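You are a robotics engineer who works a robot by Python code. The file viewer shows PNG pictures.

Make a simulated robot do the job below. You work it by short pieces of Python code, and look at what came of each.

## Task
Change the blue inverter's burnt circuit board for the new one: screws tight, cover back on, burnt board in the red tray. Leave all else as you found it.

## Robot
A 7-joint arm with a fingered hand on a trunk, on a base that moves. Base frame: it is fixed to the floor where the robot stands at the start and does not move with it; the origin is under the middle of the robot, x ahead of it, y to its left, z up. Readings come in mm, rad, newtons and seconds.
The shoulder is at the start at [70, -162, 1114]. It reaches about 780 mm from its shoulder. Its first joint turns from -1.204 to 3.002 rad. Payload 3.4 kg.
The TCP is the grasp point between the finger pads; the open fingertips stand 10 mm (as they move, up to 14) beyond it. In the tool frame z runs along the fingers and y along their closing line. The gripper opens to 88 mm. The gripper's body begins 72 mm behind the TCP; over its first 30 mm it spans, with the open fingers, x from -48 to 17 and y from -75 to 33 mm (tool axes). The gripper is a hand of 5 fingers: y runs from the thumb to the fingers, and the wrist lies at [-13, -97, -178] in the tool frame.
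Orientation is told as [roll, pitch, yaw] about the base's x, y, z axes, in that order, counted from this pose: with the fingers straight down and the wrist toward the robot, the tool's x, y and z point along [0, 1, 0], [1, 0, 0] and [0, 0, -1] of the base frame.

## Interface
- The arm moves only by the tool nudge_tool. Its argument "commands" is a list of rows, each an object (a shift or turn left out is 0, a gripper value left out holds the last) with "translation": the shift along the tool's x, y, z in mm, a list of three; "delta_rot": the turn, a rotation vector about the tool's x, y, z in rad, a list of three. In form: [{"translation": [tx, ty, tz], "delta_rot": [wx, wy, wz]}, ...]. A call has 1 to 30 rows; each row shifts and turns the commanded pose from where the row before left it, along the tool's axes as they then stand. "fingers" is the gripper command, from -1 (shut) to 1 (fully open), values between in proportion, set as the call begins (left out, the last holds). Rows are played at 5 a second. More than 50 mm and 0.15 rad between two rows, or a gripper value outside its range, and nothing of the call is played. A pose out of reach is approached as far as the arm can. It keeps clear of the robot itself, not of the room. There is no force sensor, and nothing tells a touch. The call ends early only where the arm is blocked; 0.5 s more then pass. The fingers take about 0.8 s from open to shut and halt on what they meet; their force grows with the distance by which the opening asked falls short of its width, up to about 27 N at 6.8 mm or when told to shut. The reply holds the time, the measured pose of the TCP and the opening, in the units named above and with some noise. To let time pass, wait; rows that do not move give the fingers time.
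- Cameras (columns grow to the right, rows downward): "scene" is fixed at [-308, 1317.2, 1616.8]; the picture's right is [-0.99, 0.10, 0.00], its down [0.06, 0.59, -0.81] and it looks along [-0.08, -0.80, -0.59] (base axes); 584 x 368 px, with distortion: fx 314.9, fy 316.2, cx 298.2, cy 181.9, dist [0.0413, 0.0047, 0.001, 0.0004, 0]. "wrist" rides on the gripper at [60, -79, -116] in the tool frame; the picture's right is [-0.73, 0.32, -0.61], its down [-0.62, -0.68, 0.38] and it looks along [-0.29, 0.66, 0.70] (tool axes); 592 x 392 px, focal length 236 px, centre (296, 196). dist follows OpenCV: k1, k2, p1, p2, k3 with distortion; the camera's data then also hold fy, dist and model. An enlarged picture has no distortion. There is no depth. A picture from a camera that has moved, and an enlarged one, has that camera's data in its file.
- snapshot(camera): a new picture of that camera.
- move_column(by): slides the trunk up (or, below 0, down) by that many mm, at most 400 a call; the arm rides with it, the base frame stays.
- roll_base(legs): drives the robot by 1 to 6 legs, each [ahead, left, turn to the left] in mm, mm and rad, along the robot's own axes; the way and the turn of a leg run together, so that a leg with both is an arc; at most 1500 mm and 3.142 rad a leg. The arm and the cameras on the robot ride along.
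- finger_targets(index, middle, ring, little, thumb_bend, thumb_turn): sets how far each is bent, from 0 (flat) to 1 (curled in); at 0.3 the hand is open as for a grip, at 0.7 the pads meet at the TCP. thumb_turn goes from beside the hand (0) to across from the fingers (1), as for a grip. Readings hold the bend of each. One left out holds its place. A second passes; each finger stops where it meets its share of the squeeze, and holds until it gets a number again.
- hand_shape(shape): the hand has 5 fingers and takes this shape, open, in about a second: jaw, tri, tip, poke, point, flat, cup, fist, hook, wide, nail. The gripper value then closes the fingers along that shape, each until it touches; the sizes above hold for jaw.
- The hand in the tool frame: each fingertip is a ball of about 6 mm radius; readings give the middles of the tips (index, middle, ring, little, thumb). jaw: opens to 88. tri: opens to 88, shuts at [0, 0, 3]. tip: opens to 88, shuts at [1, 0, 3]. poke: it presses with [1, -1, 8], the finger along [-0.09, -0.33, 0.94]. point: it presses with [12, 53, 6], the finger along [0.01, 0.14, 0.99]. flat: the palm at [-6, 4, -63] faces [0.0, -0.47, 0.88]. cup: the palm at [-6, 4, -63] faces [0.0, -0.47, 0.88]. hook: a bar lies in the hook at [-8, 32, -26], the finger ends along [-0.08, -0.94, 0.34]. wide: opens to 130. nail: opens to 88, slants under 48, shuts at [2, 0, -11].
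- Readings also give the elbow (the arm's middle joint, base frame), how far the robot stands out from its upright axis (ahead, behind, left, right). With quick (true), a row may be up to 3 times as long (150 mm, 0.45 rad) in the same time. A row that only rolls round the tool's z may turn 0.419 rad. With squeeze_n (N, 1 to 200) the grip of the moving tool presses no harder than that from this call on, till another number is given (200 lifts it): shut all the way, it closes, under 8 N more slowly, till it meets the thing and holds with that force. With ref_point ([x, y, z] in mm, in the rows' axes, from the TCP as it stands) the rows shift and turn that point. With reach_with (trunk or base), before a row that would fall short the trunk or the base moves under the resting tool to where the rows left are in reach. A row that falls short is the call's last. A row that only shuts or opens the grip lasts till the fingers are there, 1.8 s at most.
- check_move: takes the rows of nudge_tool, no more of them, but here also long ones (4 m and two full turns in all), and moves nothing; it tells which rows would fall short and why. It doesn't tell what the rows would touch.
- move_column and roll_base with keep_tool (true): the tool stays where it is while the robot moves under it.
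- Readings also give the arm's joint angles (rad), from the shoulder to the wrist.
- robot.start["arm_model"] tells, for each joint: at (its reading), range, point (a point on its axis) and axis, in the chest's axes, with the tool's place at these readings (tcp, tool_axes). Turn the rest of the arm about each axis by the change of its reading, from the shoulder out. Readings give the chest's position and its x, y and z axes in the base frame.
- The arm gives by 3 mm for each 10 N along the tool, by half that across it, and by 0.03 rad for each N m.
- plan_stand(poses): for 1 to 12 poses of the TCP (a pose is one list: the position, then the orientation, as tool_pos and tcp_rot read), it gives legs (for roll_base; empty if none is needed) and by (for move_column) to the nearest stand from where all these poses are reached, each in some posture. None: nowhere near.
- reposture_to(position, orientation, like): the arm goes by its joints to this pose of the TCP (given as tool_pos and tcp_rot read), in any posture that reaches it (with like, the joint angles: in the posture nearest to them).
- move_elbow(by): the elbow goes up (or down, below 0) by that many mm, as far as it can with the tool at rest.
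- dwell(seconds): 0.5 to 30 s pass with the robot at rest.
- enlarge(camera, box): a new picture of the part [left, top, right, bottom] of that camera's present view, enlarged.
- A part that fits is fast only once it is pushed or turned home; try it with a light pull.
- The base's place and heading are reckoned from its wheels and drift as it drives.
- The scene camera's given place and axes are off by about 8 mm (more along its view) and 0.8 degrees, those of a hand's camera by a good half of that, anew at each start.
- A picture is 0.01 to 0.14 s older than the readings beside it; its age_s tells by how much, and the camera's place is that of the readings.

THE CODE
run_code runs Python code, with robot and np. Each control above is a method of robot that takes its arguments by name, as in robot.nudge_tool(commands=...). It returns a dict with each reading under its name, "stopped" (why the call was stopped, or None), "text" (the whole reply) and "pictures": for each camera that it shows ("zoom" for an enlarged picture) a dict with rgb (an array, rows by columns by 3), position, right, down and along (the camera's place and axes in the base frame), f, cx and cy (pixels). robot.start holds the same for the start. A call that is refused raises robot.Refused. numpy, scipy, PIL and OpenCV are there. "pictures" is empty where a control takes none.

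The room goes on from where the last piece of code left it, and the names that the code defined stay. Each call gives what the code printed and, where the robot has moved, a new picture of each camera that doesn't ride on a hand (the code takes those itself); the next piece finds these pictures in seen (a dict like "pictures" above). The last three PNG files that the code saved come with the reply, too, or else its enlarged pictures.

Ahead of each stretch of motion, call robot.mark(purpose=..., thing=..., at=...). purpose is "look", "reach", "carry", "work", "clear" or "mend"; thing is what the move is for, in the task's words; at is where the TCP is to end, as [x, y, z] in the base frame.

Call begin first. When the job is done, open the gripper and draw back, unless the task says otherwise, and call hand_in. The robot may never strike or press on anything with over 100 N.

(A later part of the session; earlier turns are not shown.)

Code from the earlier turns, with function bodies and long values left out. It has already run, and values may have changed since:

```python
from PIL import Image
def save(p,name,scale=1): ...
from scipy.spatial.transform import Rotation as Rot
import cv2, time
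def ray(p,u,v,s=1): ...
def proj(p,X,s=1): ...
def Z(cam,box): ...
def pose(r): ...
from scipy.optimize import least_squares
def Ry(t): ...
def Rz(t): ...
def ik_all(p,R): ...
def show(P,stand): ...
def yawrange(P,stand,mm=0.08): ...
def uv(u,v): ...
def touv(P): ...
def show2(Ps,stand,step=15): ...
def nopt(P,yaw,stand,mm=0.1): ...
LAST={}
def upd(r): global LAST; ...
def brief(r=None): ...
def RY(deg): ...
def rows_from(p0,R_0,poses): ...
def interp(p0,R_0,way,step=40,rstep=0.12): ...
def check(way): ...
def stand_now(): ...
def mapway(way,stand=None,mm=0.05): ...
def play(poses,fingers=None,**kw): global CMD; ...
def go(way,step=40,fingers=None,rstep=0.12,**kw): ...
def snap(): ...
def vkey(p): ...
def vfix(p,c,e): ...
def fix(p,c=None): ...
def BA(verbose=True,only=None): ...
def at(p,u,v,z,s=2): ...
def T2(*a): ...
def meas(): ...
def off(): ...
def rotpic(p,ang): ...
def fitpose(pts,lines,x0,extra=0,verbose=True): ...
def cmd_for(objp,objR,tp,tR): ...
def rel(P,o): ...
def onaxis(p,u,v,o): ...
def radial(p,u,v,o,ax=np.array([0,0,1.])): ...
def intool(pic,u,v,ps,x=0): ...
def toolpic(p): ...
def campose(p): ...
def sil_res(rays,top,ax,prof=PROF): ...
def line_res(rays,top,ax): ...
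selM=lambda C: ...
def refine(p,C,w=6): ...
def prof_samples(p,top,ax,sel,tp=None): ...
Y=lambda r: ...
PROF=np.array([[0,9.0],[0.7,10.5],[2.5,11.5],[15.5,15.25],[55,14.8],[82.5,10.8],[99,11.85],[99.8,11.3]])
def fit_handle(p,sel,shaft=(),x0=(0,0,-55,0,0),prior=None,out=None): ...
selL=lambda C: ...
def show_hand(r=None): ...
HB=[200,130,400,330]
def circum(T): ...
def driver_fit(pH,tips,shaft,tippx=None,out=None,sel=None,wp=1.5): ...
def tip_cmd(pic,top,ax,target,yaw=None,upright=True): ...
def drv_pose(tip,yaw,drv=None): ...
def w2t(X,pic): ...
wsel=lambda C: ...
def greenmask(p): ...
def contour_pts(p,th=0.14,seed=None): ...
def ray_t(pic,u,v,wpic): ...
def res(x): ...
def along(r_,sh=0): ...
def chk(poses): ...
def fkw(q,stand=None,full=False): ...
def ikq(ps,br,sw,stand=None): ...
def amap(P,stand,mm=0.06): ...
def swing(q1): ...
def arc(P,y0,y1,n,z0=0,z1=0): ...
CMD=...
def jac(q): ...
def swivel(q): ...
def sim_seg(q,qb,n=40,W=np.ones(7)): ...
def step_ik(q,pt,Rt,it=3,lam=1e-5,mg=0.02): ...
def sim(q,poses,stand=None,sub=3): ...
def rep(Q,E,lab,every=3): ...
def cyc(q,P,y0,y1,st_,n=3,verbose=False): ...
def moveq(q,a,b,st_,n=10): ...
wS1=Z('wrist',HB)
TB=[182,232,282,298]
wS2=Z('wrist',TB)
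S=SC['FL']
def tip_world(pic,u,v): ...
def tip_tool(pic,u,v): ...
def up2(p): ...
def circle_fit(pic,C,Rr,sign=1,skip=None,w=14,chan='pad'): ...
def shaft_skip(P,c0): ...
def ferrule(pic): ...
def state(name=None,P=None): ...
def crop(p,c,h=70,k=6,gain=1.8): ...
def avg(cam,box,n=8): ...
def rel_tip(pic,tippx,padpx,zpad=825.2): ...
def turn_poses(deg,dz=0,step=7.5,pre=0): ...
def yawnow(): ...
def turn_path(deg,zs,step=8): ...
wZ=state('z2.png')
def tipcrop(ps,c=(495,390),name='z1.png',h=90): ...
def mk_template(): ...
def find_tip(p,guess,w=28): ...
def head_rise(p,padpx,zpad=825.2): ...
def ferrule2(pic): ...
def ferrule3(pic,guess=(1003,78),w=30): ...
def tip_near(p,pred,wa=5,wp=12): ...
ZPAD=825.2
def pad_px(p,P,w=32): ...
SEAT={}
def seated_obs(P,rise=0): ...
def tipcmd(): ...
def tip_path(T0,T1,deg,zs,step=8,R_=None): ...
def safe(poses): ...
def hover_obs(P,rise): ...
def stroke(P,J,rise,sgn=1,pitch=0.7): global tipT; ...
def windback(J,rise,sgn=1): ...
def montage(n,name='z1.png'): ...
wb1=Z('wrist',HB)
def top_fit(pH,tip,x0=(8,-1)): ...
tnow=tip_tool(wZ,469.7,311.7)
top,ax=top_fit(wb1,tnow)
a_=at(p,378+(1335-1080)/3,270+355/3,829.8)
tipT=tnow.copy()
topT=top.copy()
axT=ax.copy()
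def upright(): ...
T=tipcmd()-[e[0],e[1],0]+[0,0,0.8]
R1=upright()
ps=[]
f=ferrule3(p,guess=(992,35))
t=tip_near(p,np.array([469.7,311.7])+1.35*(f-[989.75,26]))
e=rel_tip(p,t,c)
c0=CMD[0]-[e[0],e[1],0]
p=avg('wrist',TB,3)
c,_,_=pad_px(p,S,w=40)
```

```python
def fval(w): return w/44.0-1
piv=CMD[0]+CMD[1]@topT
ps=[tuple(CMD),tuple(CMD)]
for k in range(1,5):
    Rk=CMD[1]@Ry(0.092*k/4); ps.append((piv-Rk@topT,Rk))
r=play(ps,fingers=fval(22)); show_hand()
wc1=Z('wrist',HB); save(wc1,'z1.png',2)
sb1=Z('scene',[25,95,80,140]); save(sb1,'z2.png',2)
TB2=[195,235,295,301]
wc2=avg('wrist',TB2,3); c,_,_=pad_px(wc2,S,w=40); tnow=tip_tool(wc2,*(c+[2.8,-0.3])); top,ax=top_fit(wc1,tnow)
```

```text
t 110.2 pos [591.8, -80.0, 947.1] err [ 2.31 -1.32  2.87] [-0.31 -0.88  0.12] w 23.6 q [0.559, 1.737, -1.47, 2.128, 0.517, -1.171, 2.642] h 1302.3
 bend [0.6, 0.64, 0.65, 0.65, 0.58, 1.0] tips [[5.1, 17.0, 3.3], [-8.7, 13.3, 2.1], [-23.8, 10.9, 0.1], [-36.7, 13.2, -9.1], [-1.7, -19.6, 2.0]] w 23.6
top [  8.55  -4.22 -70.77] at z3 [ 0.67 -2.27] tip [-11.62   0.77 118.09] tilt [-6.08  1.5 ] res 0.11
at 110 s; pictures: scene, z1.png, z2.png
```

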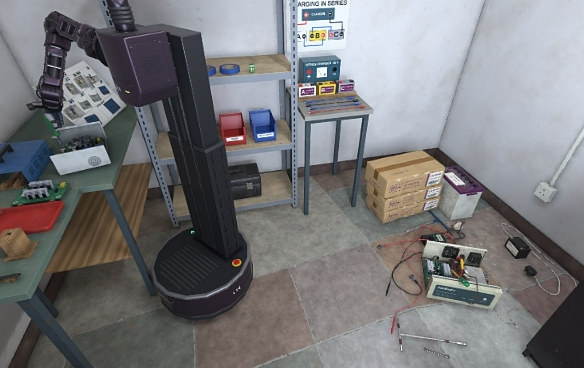

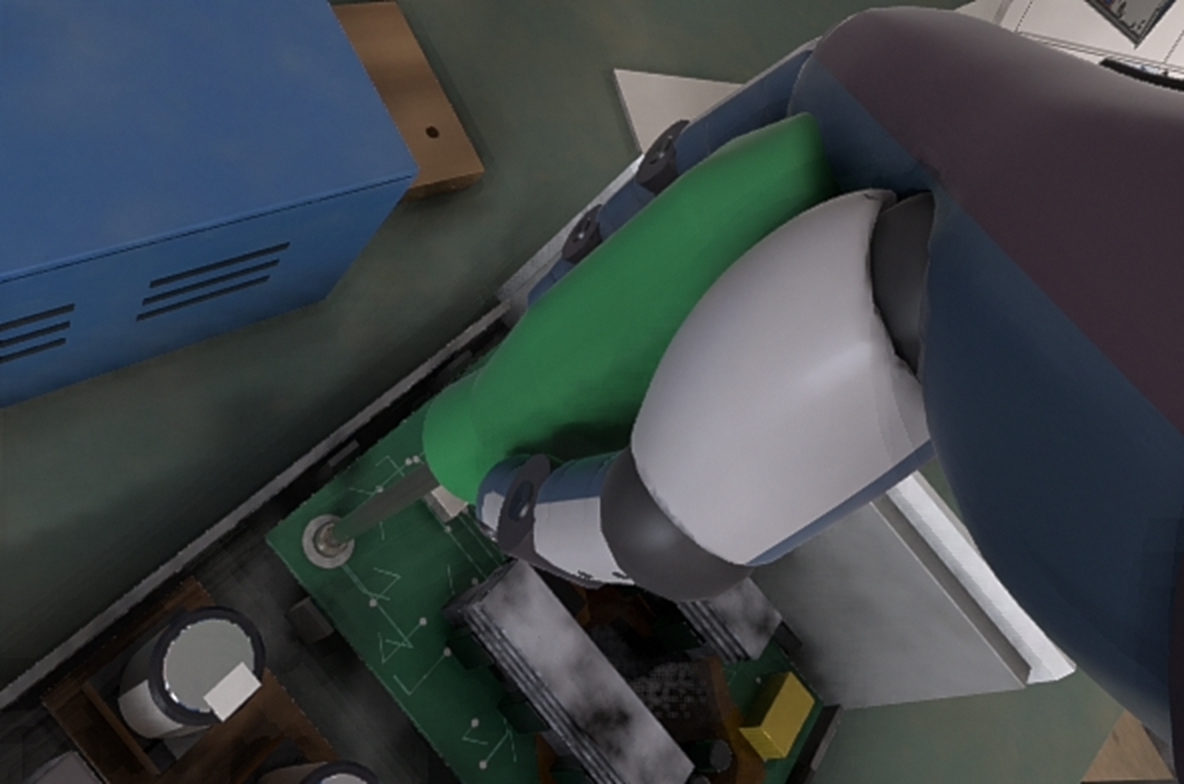

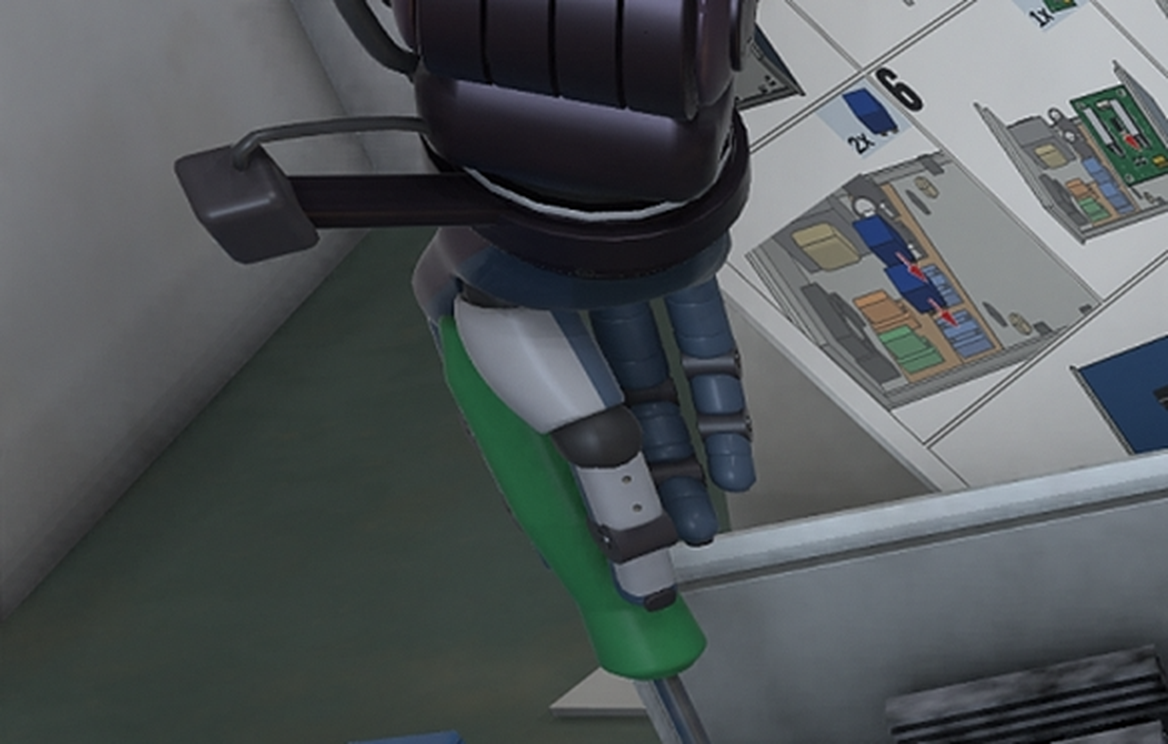

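```python
piv=CMD[0]+CMD[1]@topT; Rk=CMD[1]@Ry(0.024)
r=play([(piv-Rk@topT,Rk)]*2)
r=play([tuple(CMD)]*5,fingers=fval(8),squeeze_n=18); show_hand(); print(circum(LAST['fingertips']))
wc1=Z('wrist',HB); save(wc1,'z1.png',2)
wc2=avg('wrist',TB2,3); c,_,_=pad_px(wc2,S,w=40); tnow=tip_tool(wc2,*(c+[2.8,-0.3])); top,ax=top_fit(wc1,tnow); save(wc2,'z2.png',2); print(c)
```

```text
t 111.0 pos [591.7, -78.3, 947.7] err [ 0.97 -0.74  3.44] [-0.18 -0.68  0.58] w 23.8 q [0.553, 1.744, -1.478, 2.131, 0.489, -1.148, 2.669] h 1302.3
t 112.1 pos [591.4, -78.0, 947.6] err [ 0.67 -0.44  3.34] [-0.02 -0.69  0.52] w 14.8 q [0.555, 1.744, -1.478, 2.131, 0.489, -1.145, 2.669] h 1302.3
 bend [0.64, 0.63, 0.7, 0.7, 0.6, 1.0] tips [[5.3, 12.4, 2.8], [-8.9, 12.1, 2.5], [-23.0, 6.2, -0.4], [-35.8, 8.3, -10.0], [-0.3, -14.2, 2.0]] w 14.8
(array([-1.54, -0.05]), np.float64(14.204797888756099))
top [  8.94  -4.75 -71.73] at z3 [-0.79 -2.17] tip [-15.58   1.74 116.57] tilt [-7.39  1.96] res 0.12
[496.77 403.87]
at 112 s; pictures: scene, z1.png, z2.png
```

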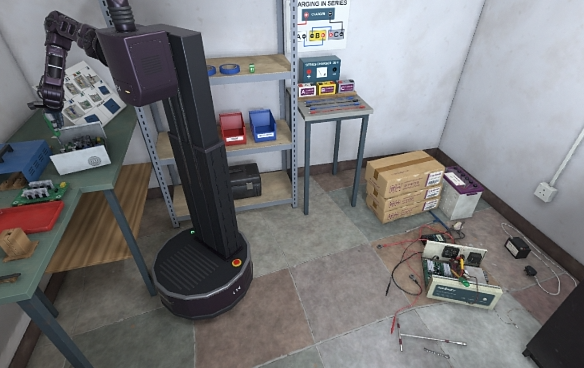

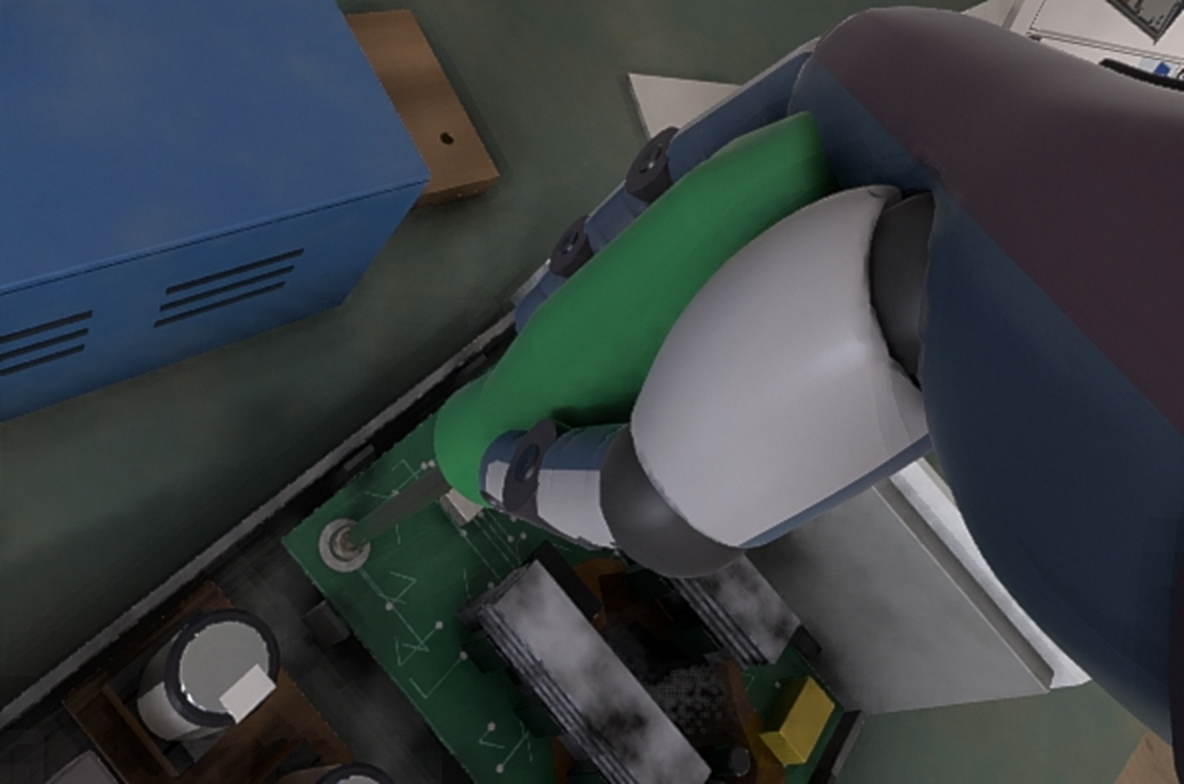

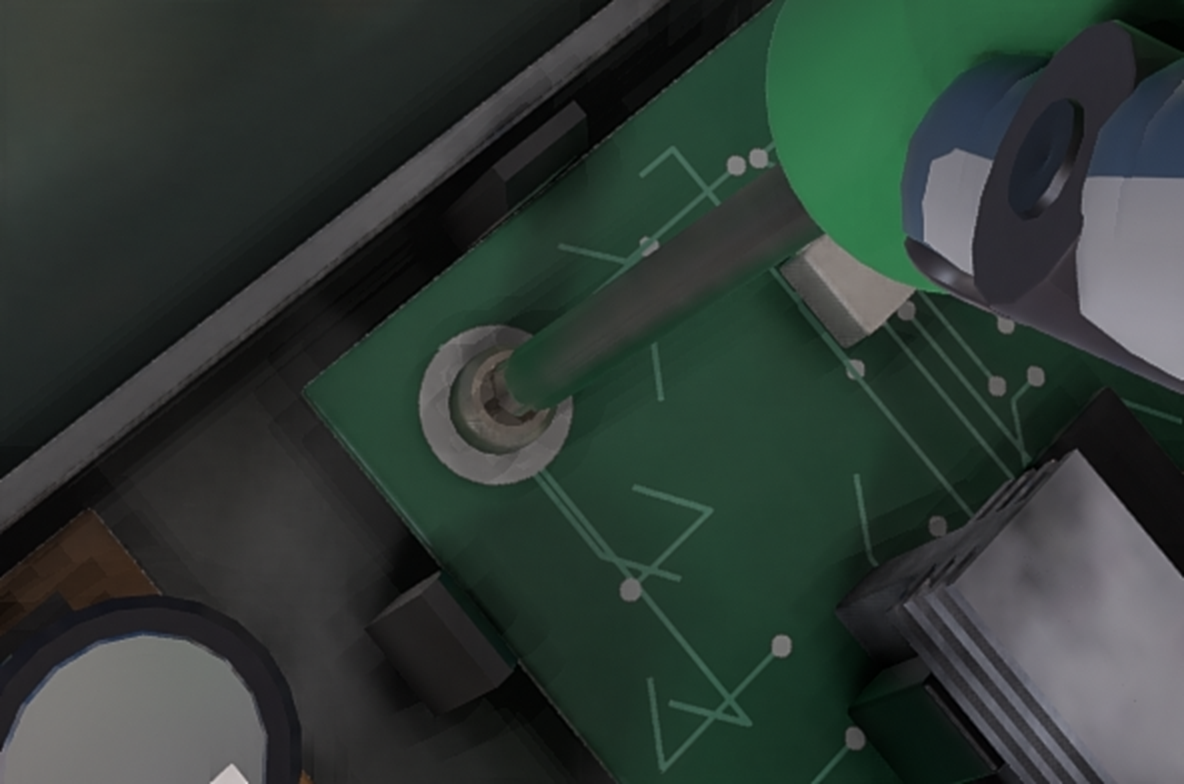

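```python
TB=TB2; TD=266.8; tipT=tip_tool(wc2,*(c+[2.8,-0.3])); topT=np.array([7.5,-1.5,-69.]); axT=(tipT-topT)/np.linalg.norm(tipT-topT); DL=np.linalg.norm(tipT-topT); DRV=[topT,axT]
print(tipT,DL,tipcmd(),np.degrees((CMD[1]@axT)[:2]),yawnow())
def ferrule3(pic,guess=(963,88),w=30):
    a=cv2.GaussianBlur(up2(pic),(0,0),1.0); a=np.sqrt(np.maximum(a,0))*12
    th=np.radians(np.r_[np.arange(108,130,1.5),np.arange(163,198,2.)]); N=np.c_[np.cos(th),np.sin(th)]; P=N*[195,195/0.93]
    def score(O):
        X=(O[:,None,:]+P[None]).astype(np.float32); n=N.astype(np.float32); f=lambda Y: cv2.remap(a,Y[...,0],Y[...,1],cv2.INTER_LINEAR)
        i,o=f(X-2*n),f(X+2*n); gi=i[...,1]-np.maximum(i[...,0],i[...,2])
        return (np.sqrt(np.minimum(np.linalg.norm(i-o,axis=2),30))*(gi>6)).mean(1)
    g=np.arange(-w,w+1,1.); O=np.array(guess,float)+np.array([(x,y) for x in g for y in g]); o=O[score(O).argmax()]
    g=np.arange(-1,1.01,.25); O=o+np.array([(x,y) for x in g for y in g]); return O[score(O).argmax()]
M2=np.array([[np.cos(-0.06),-np.sin(-0.06)],[np.sin(-0.06),np.cos(-0.06)]]); TPL=[(P@M2.T*0.99,N@M2.T,w_) for P,N,w_ in mk_template()]; SD=M2@np.array([0.86,-0.51])
robot.mark(purpose='work',thing='far left screw',at=CMD[0].tolist())
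cs=[crop(wc2,c,h=80,k=4)]
T0=tipcmd()-[0,0,2.5]; dend=np.array([-1.5,-1.2,0.3])
full=tip_path(T0,T0+dend,180,[(0,0),(1,0)],step=6)
safe(full)
for a,b in ((0,4),(4,11),(11,20),(20,30)):
    r=play(([(T0-CMD[1]@tipT,CMD[1])] if a==0 else [])+full[a:b]); p,c,f=seated_obs(S,0.5); print(yawnow(),c,f,head_rise(p,c),[LAST['fingertips'][i][:2] for i in (0,1,4)]); cs.append(crop(p,c,h=80,k=4))
Image.fromarray(np.hstack(cs)).save('z1.png')
```

```text
[-16.43   2.77 119.38] 189.93880638796062 [590.42 -77.31 823.73] [0.28 0.54] -48.0305009621543
t 113.6 pos [592.2, -78.0, 946.2] err [ 1.59 -0.42  4.4 ] [ 0.41 -0.89  0.41] w 13.6 q [0.492, 1.824, -1.543, 2.117, 0.171, -0.841, 2.548] h 1302.4
-24.030500962154303 [519.44 419.82] [975.75  94.  ] (np.float64(2.150000000000004), np.float32(44.343384)) [[5.5, 8.9], [-8.0, 13.6], [-0.2, -15.4]]
t 115.4 pos [592.2, -78.4, 946.2] err [ 1.97 -0.83  4.33] [ 0.62 -0.48 -0.05] w 13.5 q [0.675, 1.89, -1.766, 1.916, -0.613, -0.246, 2.613] h 1303.5
17.9694990378457 [499.57 425.08] [964.5  96. ] (np.float64(2.400000000000004), np.float32(46.73713)) [[5.5, 8.9], [-8.6, 13.4], [-0.2, -15.4]]
t 117.5 pos [590.5, -78.4, 948.1] err [ 1.01 -0.69  6.14] [ 0.38 -0.38  0.29] w 13.1 q [1.737, 1.923, -2.318, 1.504, -0.794, 0.789, 1.813] h 1303.7
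71.96949903784568 [487.52 426.42] [956.5  93.5] (np.float64(2.400000000000004), np.float32(46.648777)) [[5.5, 8.9], [-8.6, 13.4], [1.8, -15.5]]
t 119.9 pos [590.0, -78.3, 948.1] err [ 1.38 -0.05  6.04] [-0.39 -0.14  0.09] w 13.2 q [1.707, 1.543, -2.452, 1.201, -0.712, 1.307, 0.976] h 1299.8
131.96949903784568 [481.71 411.01] [951.25  87.25] (np.float64(2.3000000000000043), np.float32(38.497406)) [[5.5, 8.9], [-8.6, 13.4], [1.6, -15.4]]
at 120 s; pictures: scene, z1.png
```

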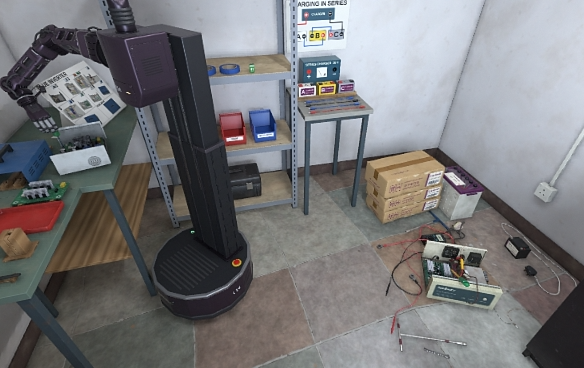

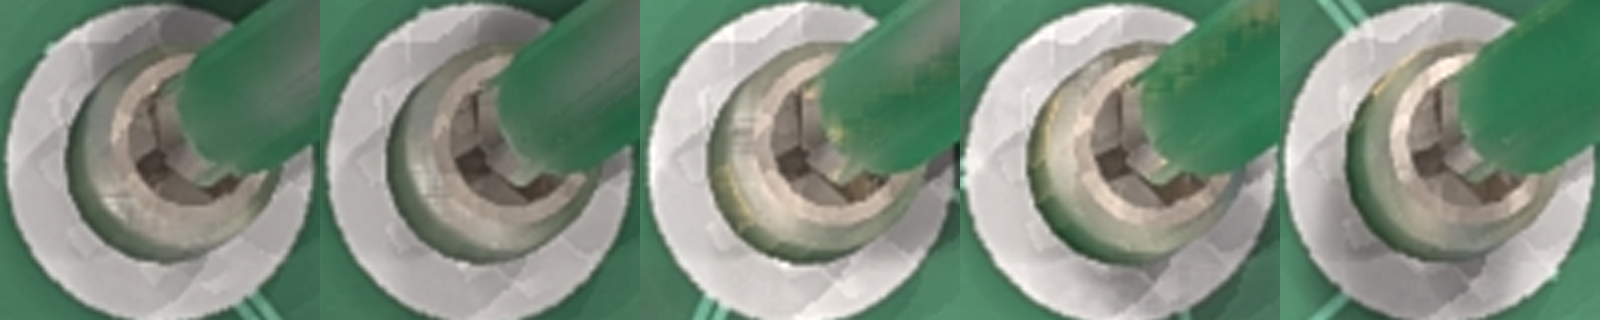

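```python
def cross_angle(p,c,rise):
    """world angle (mod 90) of the slots, from the dark arms on the camera's side"""
    f_=fix(p); C=at(p,*c,ZPAD)+[0,0,4.1+rise-0.5]; a=up2(p).mean(2); az=np.arctan2(*(np.array(f_['position'])-C)[1::-1])
    th=az+np.radians(np.arange(-72,72,3.)); v=[]
    for t in th:
        X=np.array([proj(f_,C+r_*np.array([np.cos(t),np.sin(t),0]),2) for r_ in (2.0,2.3,2.6)]).astype(np.float32)
        v.append(cv2.remap(a,X[None,:,0],X[None,:,1],cv2.INTER_LINEAR).mean())
    v=np.array(v); A=np.c_[np.ones(len(th)),np.cos(4*th),np.sin(4*th),th-az]; k=np.linalg.lstsq(A,v,rcond=None)[0]
    return np.degrees(np.arctan2(-k[2],-k[1]))/4%90
def obs(P,rise,tag=''):
    p,c,f=seated_obs(P,rise); hr=head_rise(p,c,ZPAD)[0]-1.8
    print(f' {tag} yaw {yawnow():.0f} pad',c,'fer',f,'rise %.2f'%hr,'cross %.0f'%cross_angle(p,c,rise),[LAST['fingertips'][i][:2] for i in (0,1,4)])
    CS.append(crop(p,c,h=80,k=3.6)); return hr
def mont(n=5,name='z1.png'):
    L=CS[-n:]; rows=[L[i:i+5] for i in range(0,len(L),5)]; rows[-1]=rows[-1]+[np.zeros_like(L[0])]*((5-len(rows[-1])) if len(rows)>1 else 0)
    Image.fromarray(np.vstack([np.hstack(r_) for r_ in rows])).save(name)
CS=[]
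J=dict(P=S,T0=T0.copy(),dend=np.array([-1.5,-1.2,0.]),y0=yawnow()-180,y1=yawnow(),R0=Rz(np.radians(-yawnow()))@CMD[1],lift=9.3)
def jpose(J,y,z):
    R_=Rz(np.radians(y))@J['R0']; return J['T0']+J['dend']*(y-J['y0'])/(J['y1']-J['y0'])+[0,0,z]-R_@tipT,R_
def sweep(J,ya,yb,za,zb,step=8.4):
    n=int(np.ceil(abs(yb-ya)/step)); return [jpose(J,ya+(yb-ya)*k/n,za+(zb-za)*k/n) for k in range(1,n+1)]
def back(J,rise,ya,yb):
    ps=[jpose(J,ya,rise+J['lift']*0.6),jpose(J,ya,rise+J['lift'])]+sweep(J,ya,yb,rise+J['lift'],rise+J['lift']); safe(ps); return play(ps)
def fwd(J,rise,ya,yb,dz):
    ps=[jpose(J,ya,rise+J['lift']*0.5),jpose(J,ya,rise),jpose(J,ya,rise)]+sweep(J,ya,yb,rise,rise+dz); safe(ps); return play(ps)
obs(S,0.6,'end')
back(J,0.3,J['y1'],J['y0']); obs(S,0.6,'back')
mont(2)
```

```text
end yaw 132 pad [481.71 411.01] fer [951.    87.75] rise 0.50 cross 8 [[5.5, 8.9], [-8.6, 13.4], [1.6, -15.4]]
t 125.1 pos [592.6, -77.0, 948.2] err [ 1.87  0.56 -3.16] [ 0.29 -0.95  0.23] w 13.1 q [0.833, 1.751, -1.712, 2.145, 0.489, -1.178, 2.625] h 1302.2
 back yaw -48 pad [528.25 411.46] fer [979.75  91.5 ] rise 0.95 cross 0 [[5.1, 8.8], [-9.0, 13.2], [0.6, -14.7]]
at 125 s; pictures: scene, z1.png
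```

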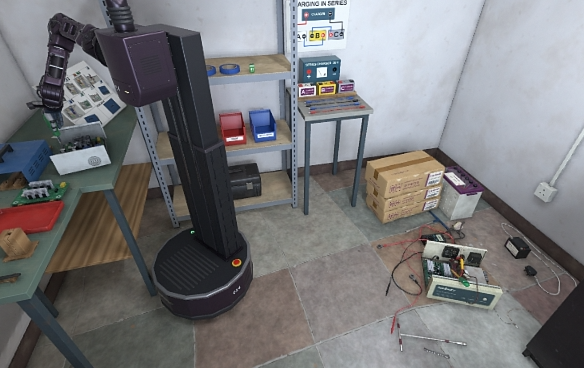

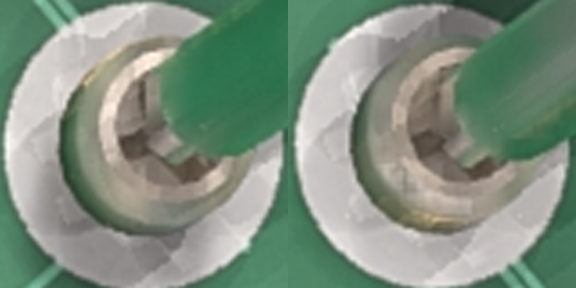

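```python
WANT=np.array([503,411.])
def latoff(): return (at(SEAT['pic'],*SEAT['pad'],ZPAD)-at(SEAT['pic'],*WANT,ZPAD))*[1,1,0]
d=latoff(); print(d); J['T0']=J['T0']+d*0.9
fwd(J,0.3,J['y0'],J['y1'],0.2); obs(S,0.9,'end'); print(latoff())
ps=[jpose(J,J['y1'],0.5+J['lift']*0.6),jpose(J,J['y1'],0.5+J['lift'])]+sweep(J,J['y1'],J['y1']-45,0.5+J['lift'],0.5+J['lift']); play(ps); obs(S,0.9,'back45'); print(latoff())
play(sweep(J,J['y1']-45,J['y0'],0.5+J['lift'],0.5+J['lift'])); obs(S,0.9,'back'); print(latoff())
mont(4)
```

```text
[-0.76 -2.16  0.  ]
t 130.6 pos [589.3, -80.5, 946.9] err [ 1.36 -0.3   4.64] [ 0.17 -0.33 -0.06] w 12.5 q [1.604, 1.559, -2.337, 1.203, -0.721, 1.314, 0.97] h 1299.4
 end yaw 132 pad [500.88 413.54] fer [962.    88.75] rise 0.80 cross 5 [[6.5, 8.4], [-9.1, 12.3], [2.4, -14.7]]
[ 0.15 -0.25  0.  ]
t 132.6 pos [590.5, -79.4, 949.4] err [ 1.92  0.36 -2.16] [ 0.11 -0.37  0.3 ] w 12.8 q [1.395, 1.792, -2.128, 1.424, -0.559, 0.892, 1.47] h 1300.2
 back45 yaw 87 pad [503.71 403.03] fer [972.25  83.  ] rise 0.95 cross 87 [[5.2, 8.1], [-8.7, 12.8], [1.1, -14.9]]
[-0.27  0.65  0.  ]
t 136.4 pos [591.7, -78.9, 949.5] err [ 1.65  0.61 -2.06] [ 0.39 -0.71  0.34] w 13.5 q [0.852, 1.768, -1.717, 2.154, 0.497, -1.175, 2.604] h 1299.1
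 back yaw -48 pad [506.27 408.13] fer [976.5   83.25] rise 1.35 cross 1 [[5.3, 9.0], [-9.8, 12.5], [2.2, -13.6]]
[ 0.15 -0.36  0.  ]
at 136 s; pictures: scene, z1.png
```

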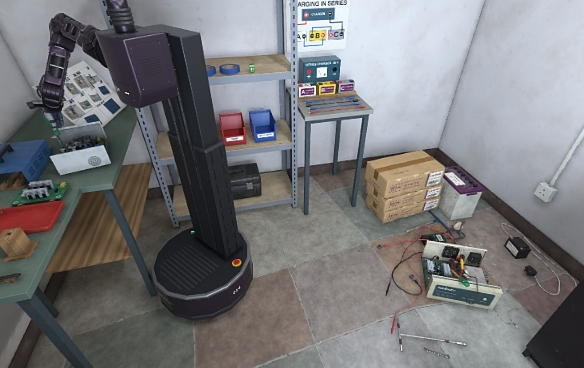

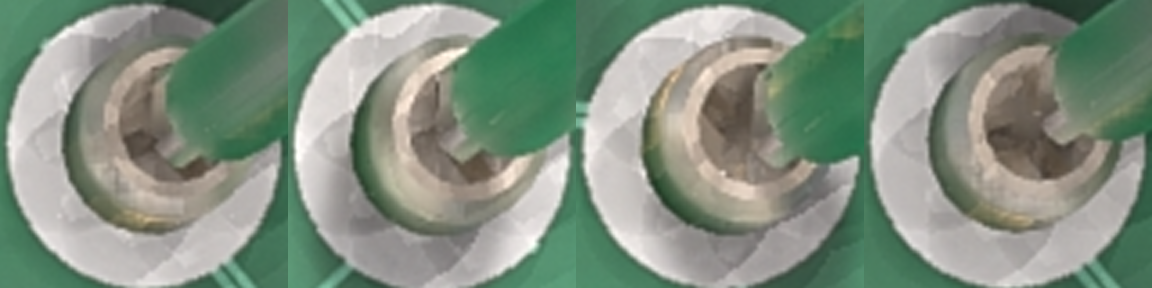

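```python
RISE=1.1; PITCH=0.55; Z0=0.6   # T0 was set with the head about 0.6 mm up
def cycles(J,n,ya,yb,sgn=1,first_from=None):
    global RISE
    for i in range(n):
        d=abs(yb-ya)/360*PITCH*sgn
        fwd(J,RISE-Z0,first_from if (i==0 and first_from is not None) else ya,yb,d); RISE+=d
        h1=obs(J['P'],RISE,'end'); o1=latoff()
        back(J,RISE-Z0,yb,ya); h2=obs(J['P'],RISE,'back'); o0=latoff()
        RISE+=0.4*((h1+h2)/2-RISE)
        J['T0']=J['T0']+np.clip(0.25*(o0+o1),-0.7,0.7); print('  RISE %.2f'%RISE,o0,o1)
        if max(np.linalg.norm(o0),np.linalg.norm(o1))>3 or abs(h1-h2)>1.2: print('  CHECK'); break
def play(poses,fingers=None,quiet=False,**kw):
    global CMD
    r=None
    for i in range(0,len(poses),30):
        ch=poses[i:i+30]
        a=dict(commands=rows_from(*CMD,ch),**kw)
        if fingers is not None: a['fingers']=fingers
        r=upd(robot.nudge_tool(**a))
        CMD=[ch[-1][0].copy(),ch[-1][1].copy()]
        if r['stopped']:
            CMD=list(pose(r)); raise RuntimeError('STOPPED '+r['text'])
    p_,R_=pose(r)
    if QUIET: print(' t',r['time_s'],'errz %.1f'%(p_-CMD[0])[2],end='')
    else: print('t',r['time_s'],'pos',r['tool_pos'],'err',p_-CMD[0],np.degrees(Rot.from_matrix(R_@CMD[1].T).as_rotvec()),'w',r['width'],'q',r['joint angles'],'h',r['chest position'][2])
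    return r
QUIET=True
cycles(J,4,-57,138,first_from=J['y0']); mont(8); print(LAST['joint angles'])
```

```text
t 142.0 errz 4.1 end yaw 138 pad [501.63 420.95] fer [967.75  94.5 ] rise 1.05 cross 8 [[5.1, 7.1], [-10.3, 12.6], [1.3, -14.9]]
 t 147.8 errz -3.0 back yaw -57 pad [508.42 416.27] fer [973.75  93.25] rise 1.80 cross 78 [[5.0, 8.2], [-9.8, 13.5], [1.3, -14.9]]
  RISE 1.41 [-0.64 -0.23  0.  ] [ 0.82 -0.29  0.  ]
 t 153.6 errz 4.9 end yaw 138 pad [500.54 421.07] fer [968.25  96.5 ] rise 1.55 cross 4 [[4.7, 7.4], [-9.7, 11.2], [3.5, -14.5]]
 t 159.2 errz -3.3 back yaw -57 pad [499.03 403.83] fer [967.5   85.25] rise 2.20 cross 86 [[4.8, 7.5], [-8.5, 12.7], [2.5, -14.0]]
  RISE 1.77 [0.73 0.04 0.  ] [ 0.81 -0.39  0.  ]
 t 165.0 errz 6.0 end yaw 138 pad [490.59 413.82] fer [965.5  94.5] rise 1.95 cross 2 [[4.7, 7.5], [-9.0, 10.9], [2.5, -14.0]]
 t 170.6 errz -2.7 back yaw -57 pad [503.84 415.96] fer [974.75  95.5 ] rise 2.60 cross 80 [[4.6, 7.9], [-9.9, 11.9], [2.5, -14.0]]
  RISE 2.15 [-0.42  0.13  0.  ] [ 0.   -1.15  0.  ]
 t 176.4 errz 5.7 end yaw 138 pad [480.87 415.71] fer [962.25  98.75] rise 2.35 cross 87 [[4.2, 6.7], [-9.1, 12.2], [3.4, -15.1]]
 t 182.0 errz -3.4 back yaw -57 pad [490.62 414.97] fer [969.    95.75] rise 2.95 cross 81 [[4.2, 6.7], [-8.3, 11.9], [3.3, -14.2]]
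  RISE 2.53 [0.21 1.15 0.  ] [-0.03 -2.05  0.  ]
[0.827, 1.728, -1.663, 2.135, 0.599, -1.272, 2.704]
at 182 s; pictures: scene, z1.png
```

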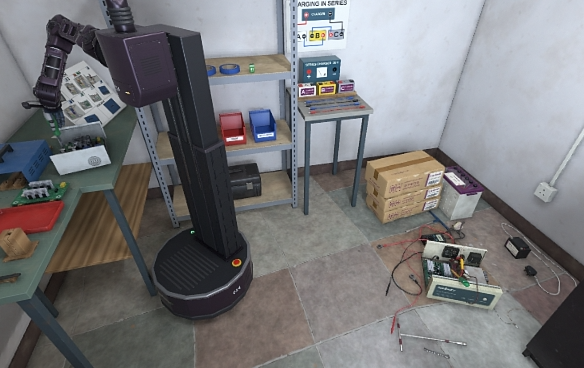

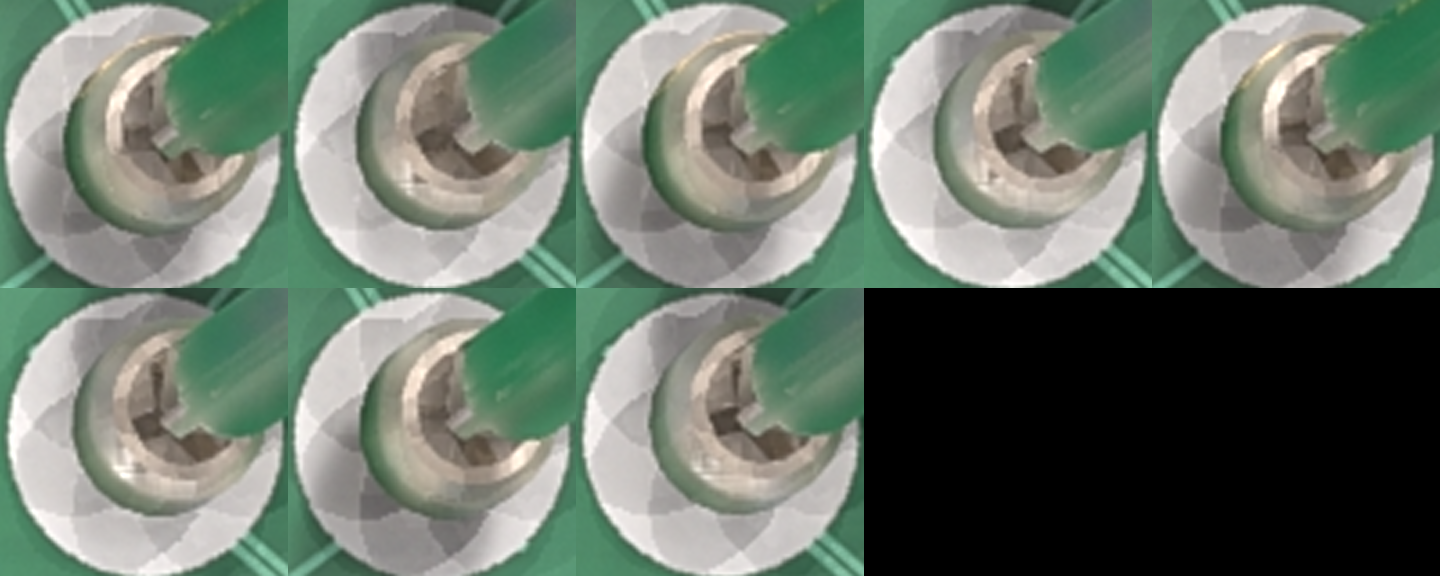

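```python
PITCH=0.72; RISE=2.65
fwd(J,RISE-Z0,-57,15,0.15); obs(S,RISE,'mid'); show_hand()
sb2=Z('scene',[25,98,75,135]); save(sb2,'z2.png',2)
wc1=Z('wrist',HB); save(wc1,'z3.png',2)
top_fit(wc1,tip_tool(SEAT['pic'],*SEAT['tip']))
```

```text
t 184.8 errz 5.4 mid yaw 15 pad [492.79 425.06] fer [976.5 104. ] rise 3.15 cross 56 [[4.6, 7.3], [-9.6, 10.7], [3.3, -14.2]]
 bend [0.71, 0.65, 0.7, 0.7, 0.6, 1.0] tips [[4.6, 7.3, 2.0], [-9.6, 10.7, 3.6], [-23.0, 6.2, -0.4], [-35.8, 8.3, -10.0], [3.3, -14.2, 1.1]] w 12.5
top [  6.26   0.54 -69.06] at z3 [-2.8  1. ] tip [-17.42   1.74 119.45] tilt [-7.14  0.36] res 0.13
at 185 s; pictures: scene, z2.png, z3.png
```

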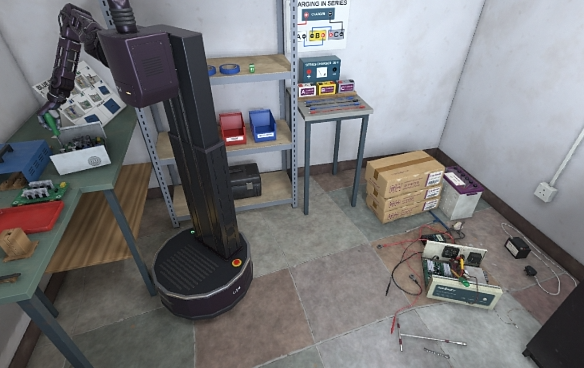

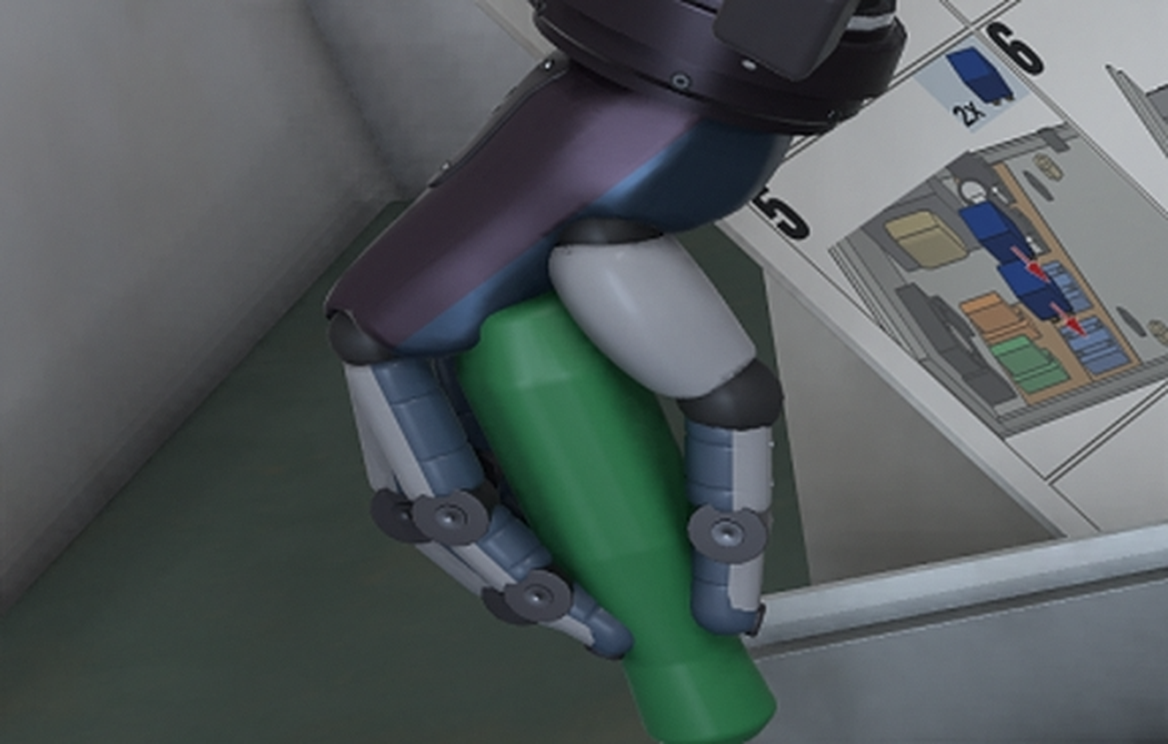

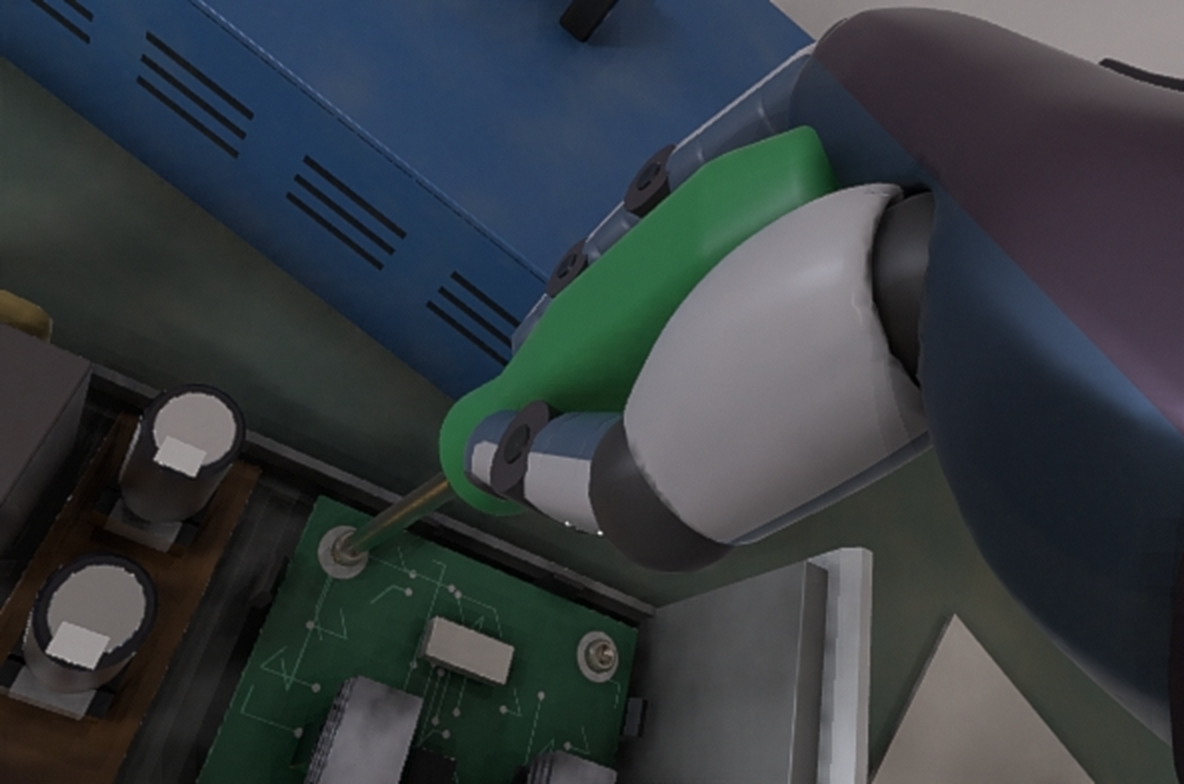

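```python
WANT=np.array([500,406.])
def latoff(): return (at(SEAT['pic'],*SEAT['pad'],ZPAD)-at(SEAT['pic'],*(WANT-RISE*3.7*SD),ZPAD))*[1,1,0]
RISE=2.85
play(sweep(J,15,138,RISE-Z0,RISE-Z0+0.25)); RISE+=0.25; obs(S,RISE,'end'); back(J,RISE-Z0,138,-57); obs(S,RISE,'back')
cycles(J,3,-57,138); mont(8)
```

```text
t 188.3 errz 4.0 end yaw 138 pad [487.58 415.83] fer [972.25 104.  ] rise 2.45 cross 12 [[4.6, 7.3], [-9.6, 10.7], [3.3, -14.2]]
 t 194.0 errz -2.6 back yaw -57 pad [490.44 420.52] fer [970.75 104.  ] rise 2.85 cross 73 [[4.8, 7.1], [-8.8, 12.3], [3.6, -14.6]]
 t 199.9 errz 4.3 end yaw 138 pad [489.82 419.52] fer [970.75 106.25] rise 2.30 cross 76 [[5.4, 6.4], [-9.5, 10.9], [3.6, -14.6]]
 t 205.5 errz -3.3 back yaw -57 pad [481.93 408.23] fer [964.75  98.75] rise 2.95 cross 80 [[5.3, 7.6], [-9.2, 12.3], [3.6, -14.6]]
  RISE 3.14 [0.7 0.4 0. ] [ 0.55 -0.06  0.  ]
 t 211.3 errz 5.2 end yaw 138 pad [497.78 420.44] fer [979.  110.5] rise 2.40 cross 76 [[4.6, 7.1], [-9.5, 11.4], [3.6, -14.6]]
 t 216.9 errz -3.0 back yaw -57 pad [490.   417.16] fer [978. 110.] rise 3.15 cross 76 [[4.8, 7.1], [-9.6, 10.5], [3.6, -14.6]]
  RISE 3.23 [-0.33  0.08  0.  ] [0.78 0.64 0.  ]
 t 222.7 errz 4.6 end yaw 138 pad [460.89 399.64] fer [970.5 104.5] rise 2.35 cross 77 [[4.9, 6.2], [-10.7, 10.4], [4.8, -14.2]]
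 t 228.2 errz -3.9 back yaw -57 pad [457.89 403.79] fer [971.25 108.5 ] rise 2.90 cross 71 [[5.4, 6.1], [-9.3, 10.0], [4.4, -12.8]]
  RISE 3.22 [2.05 2.12 0.  ] [-1.74 -2.25  0.  ]
at 228 s; pictures: scene, z1.png
```

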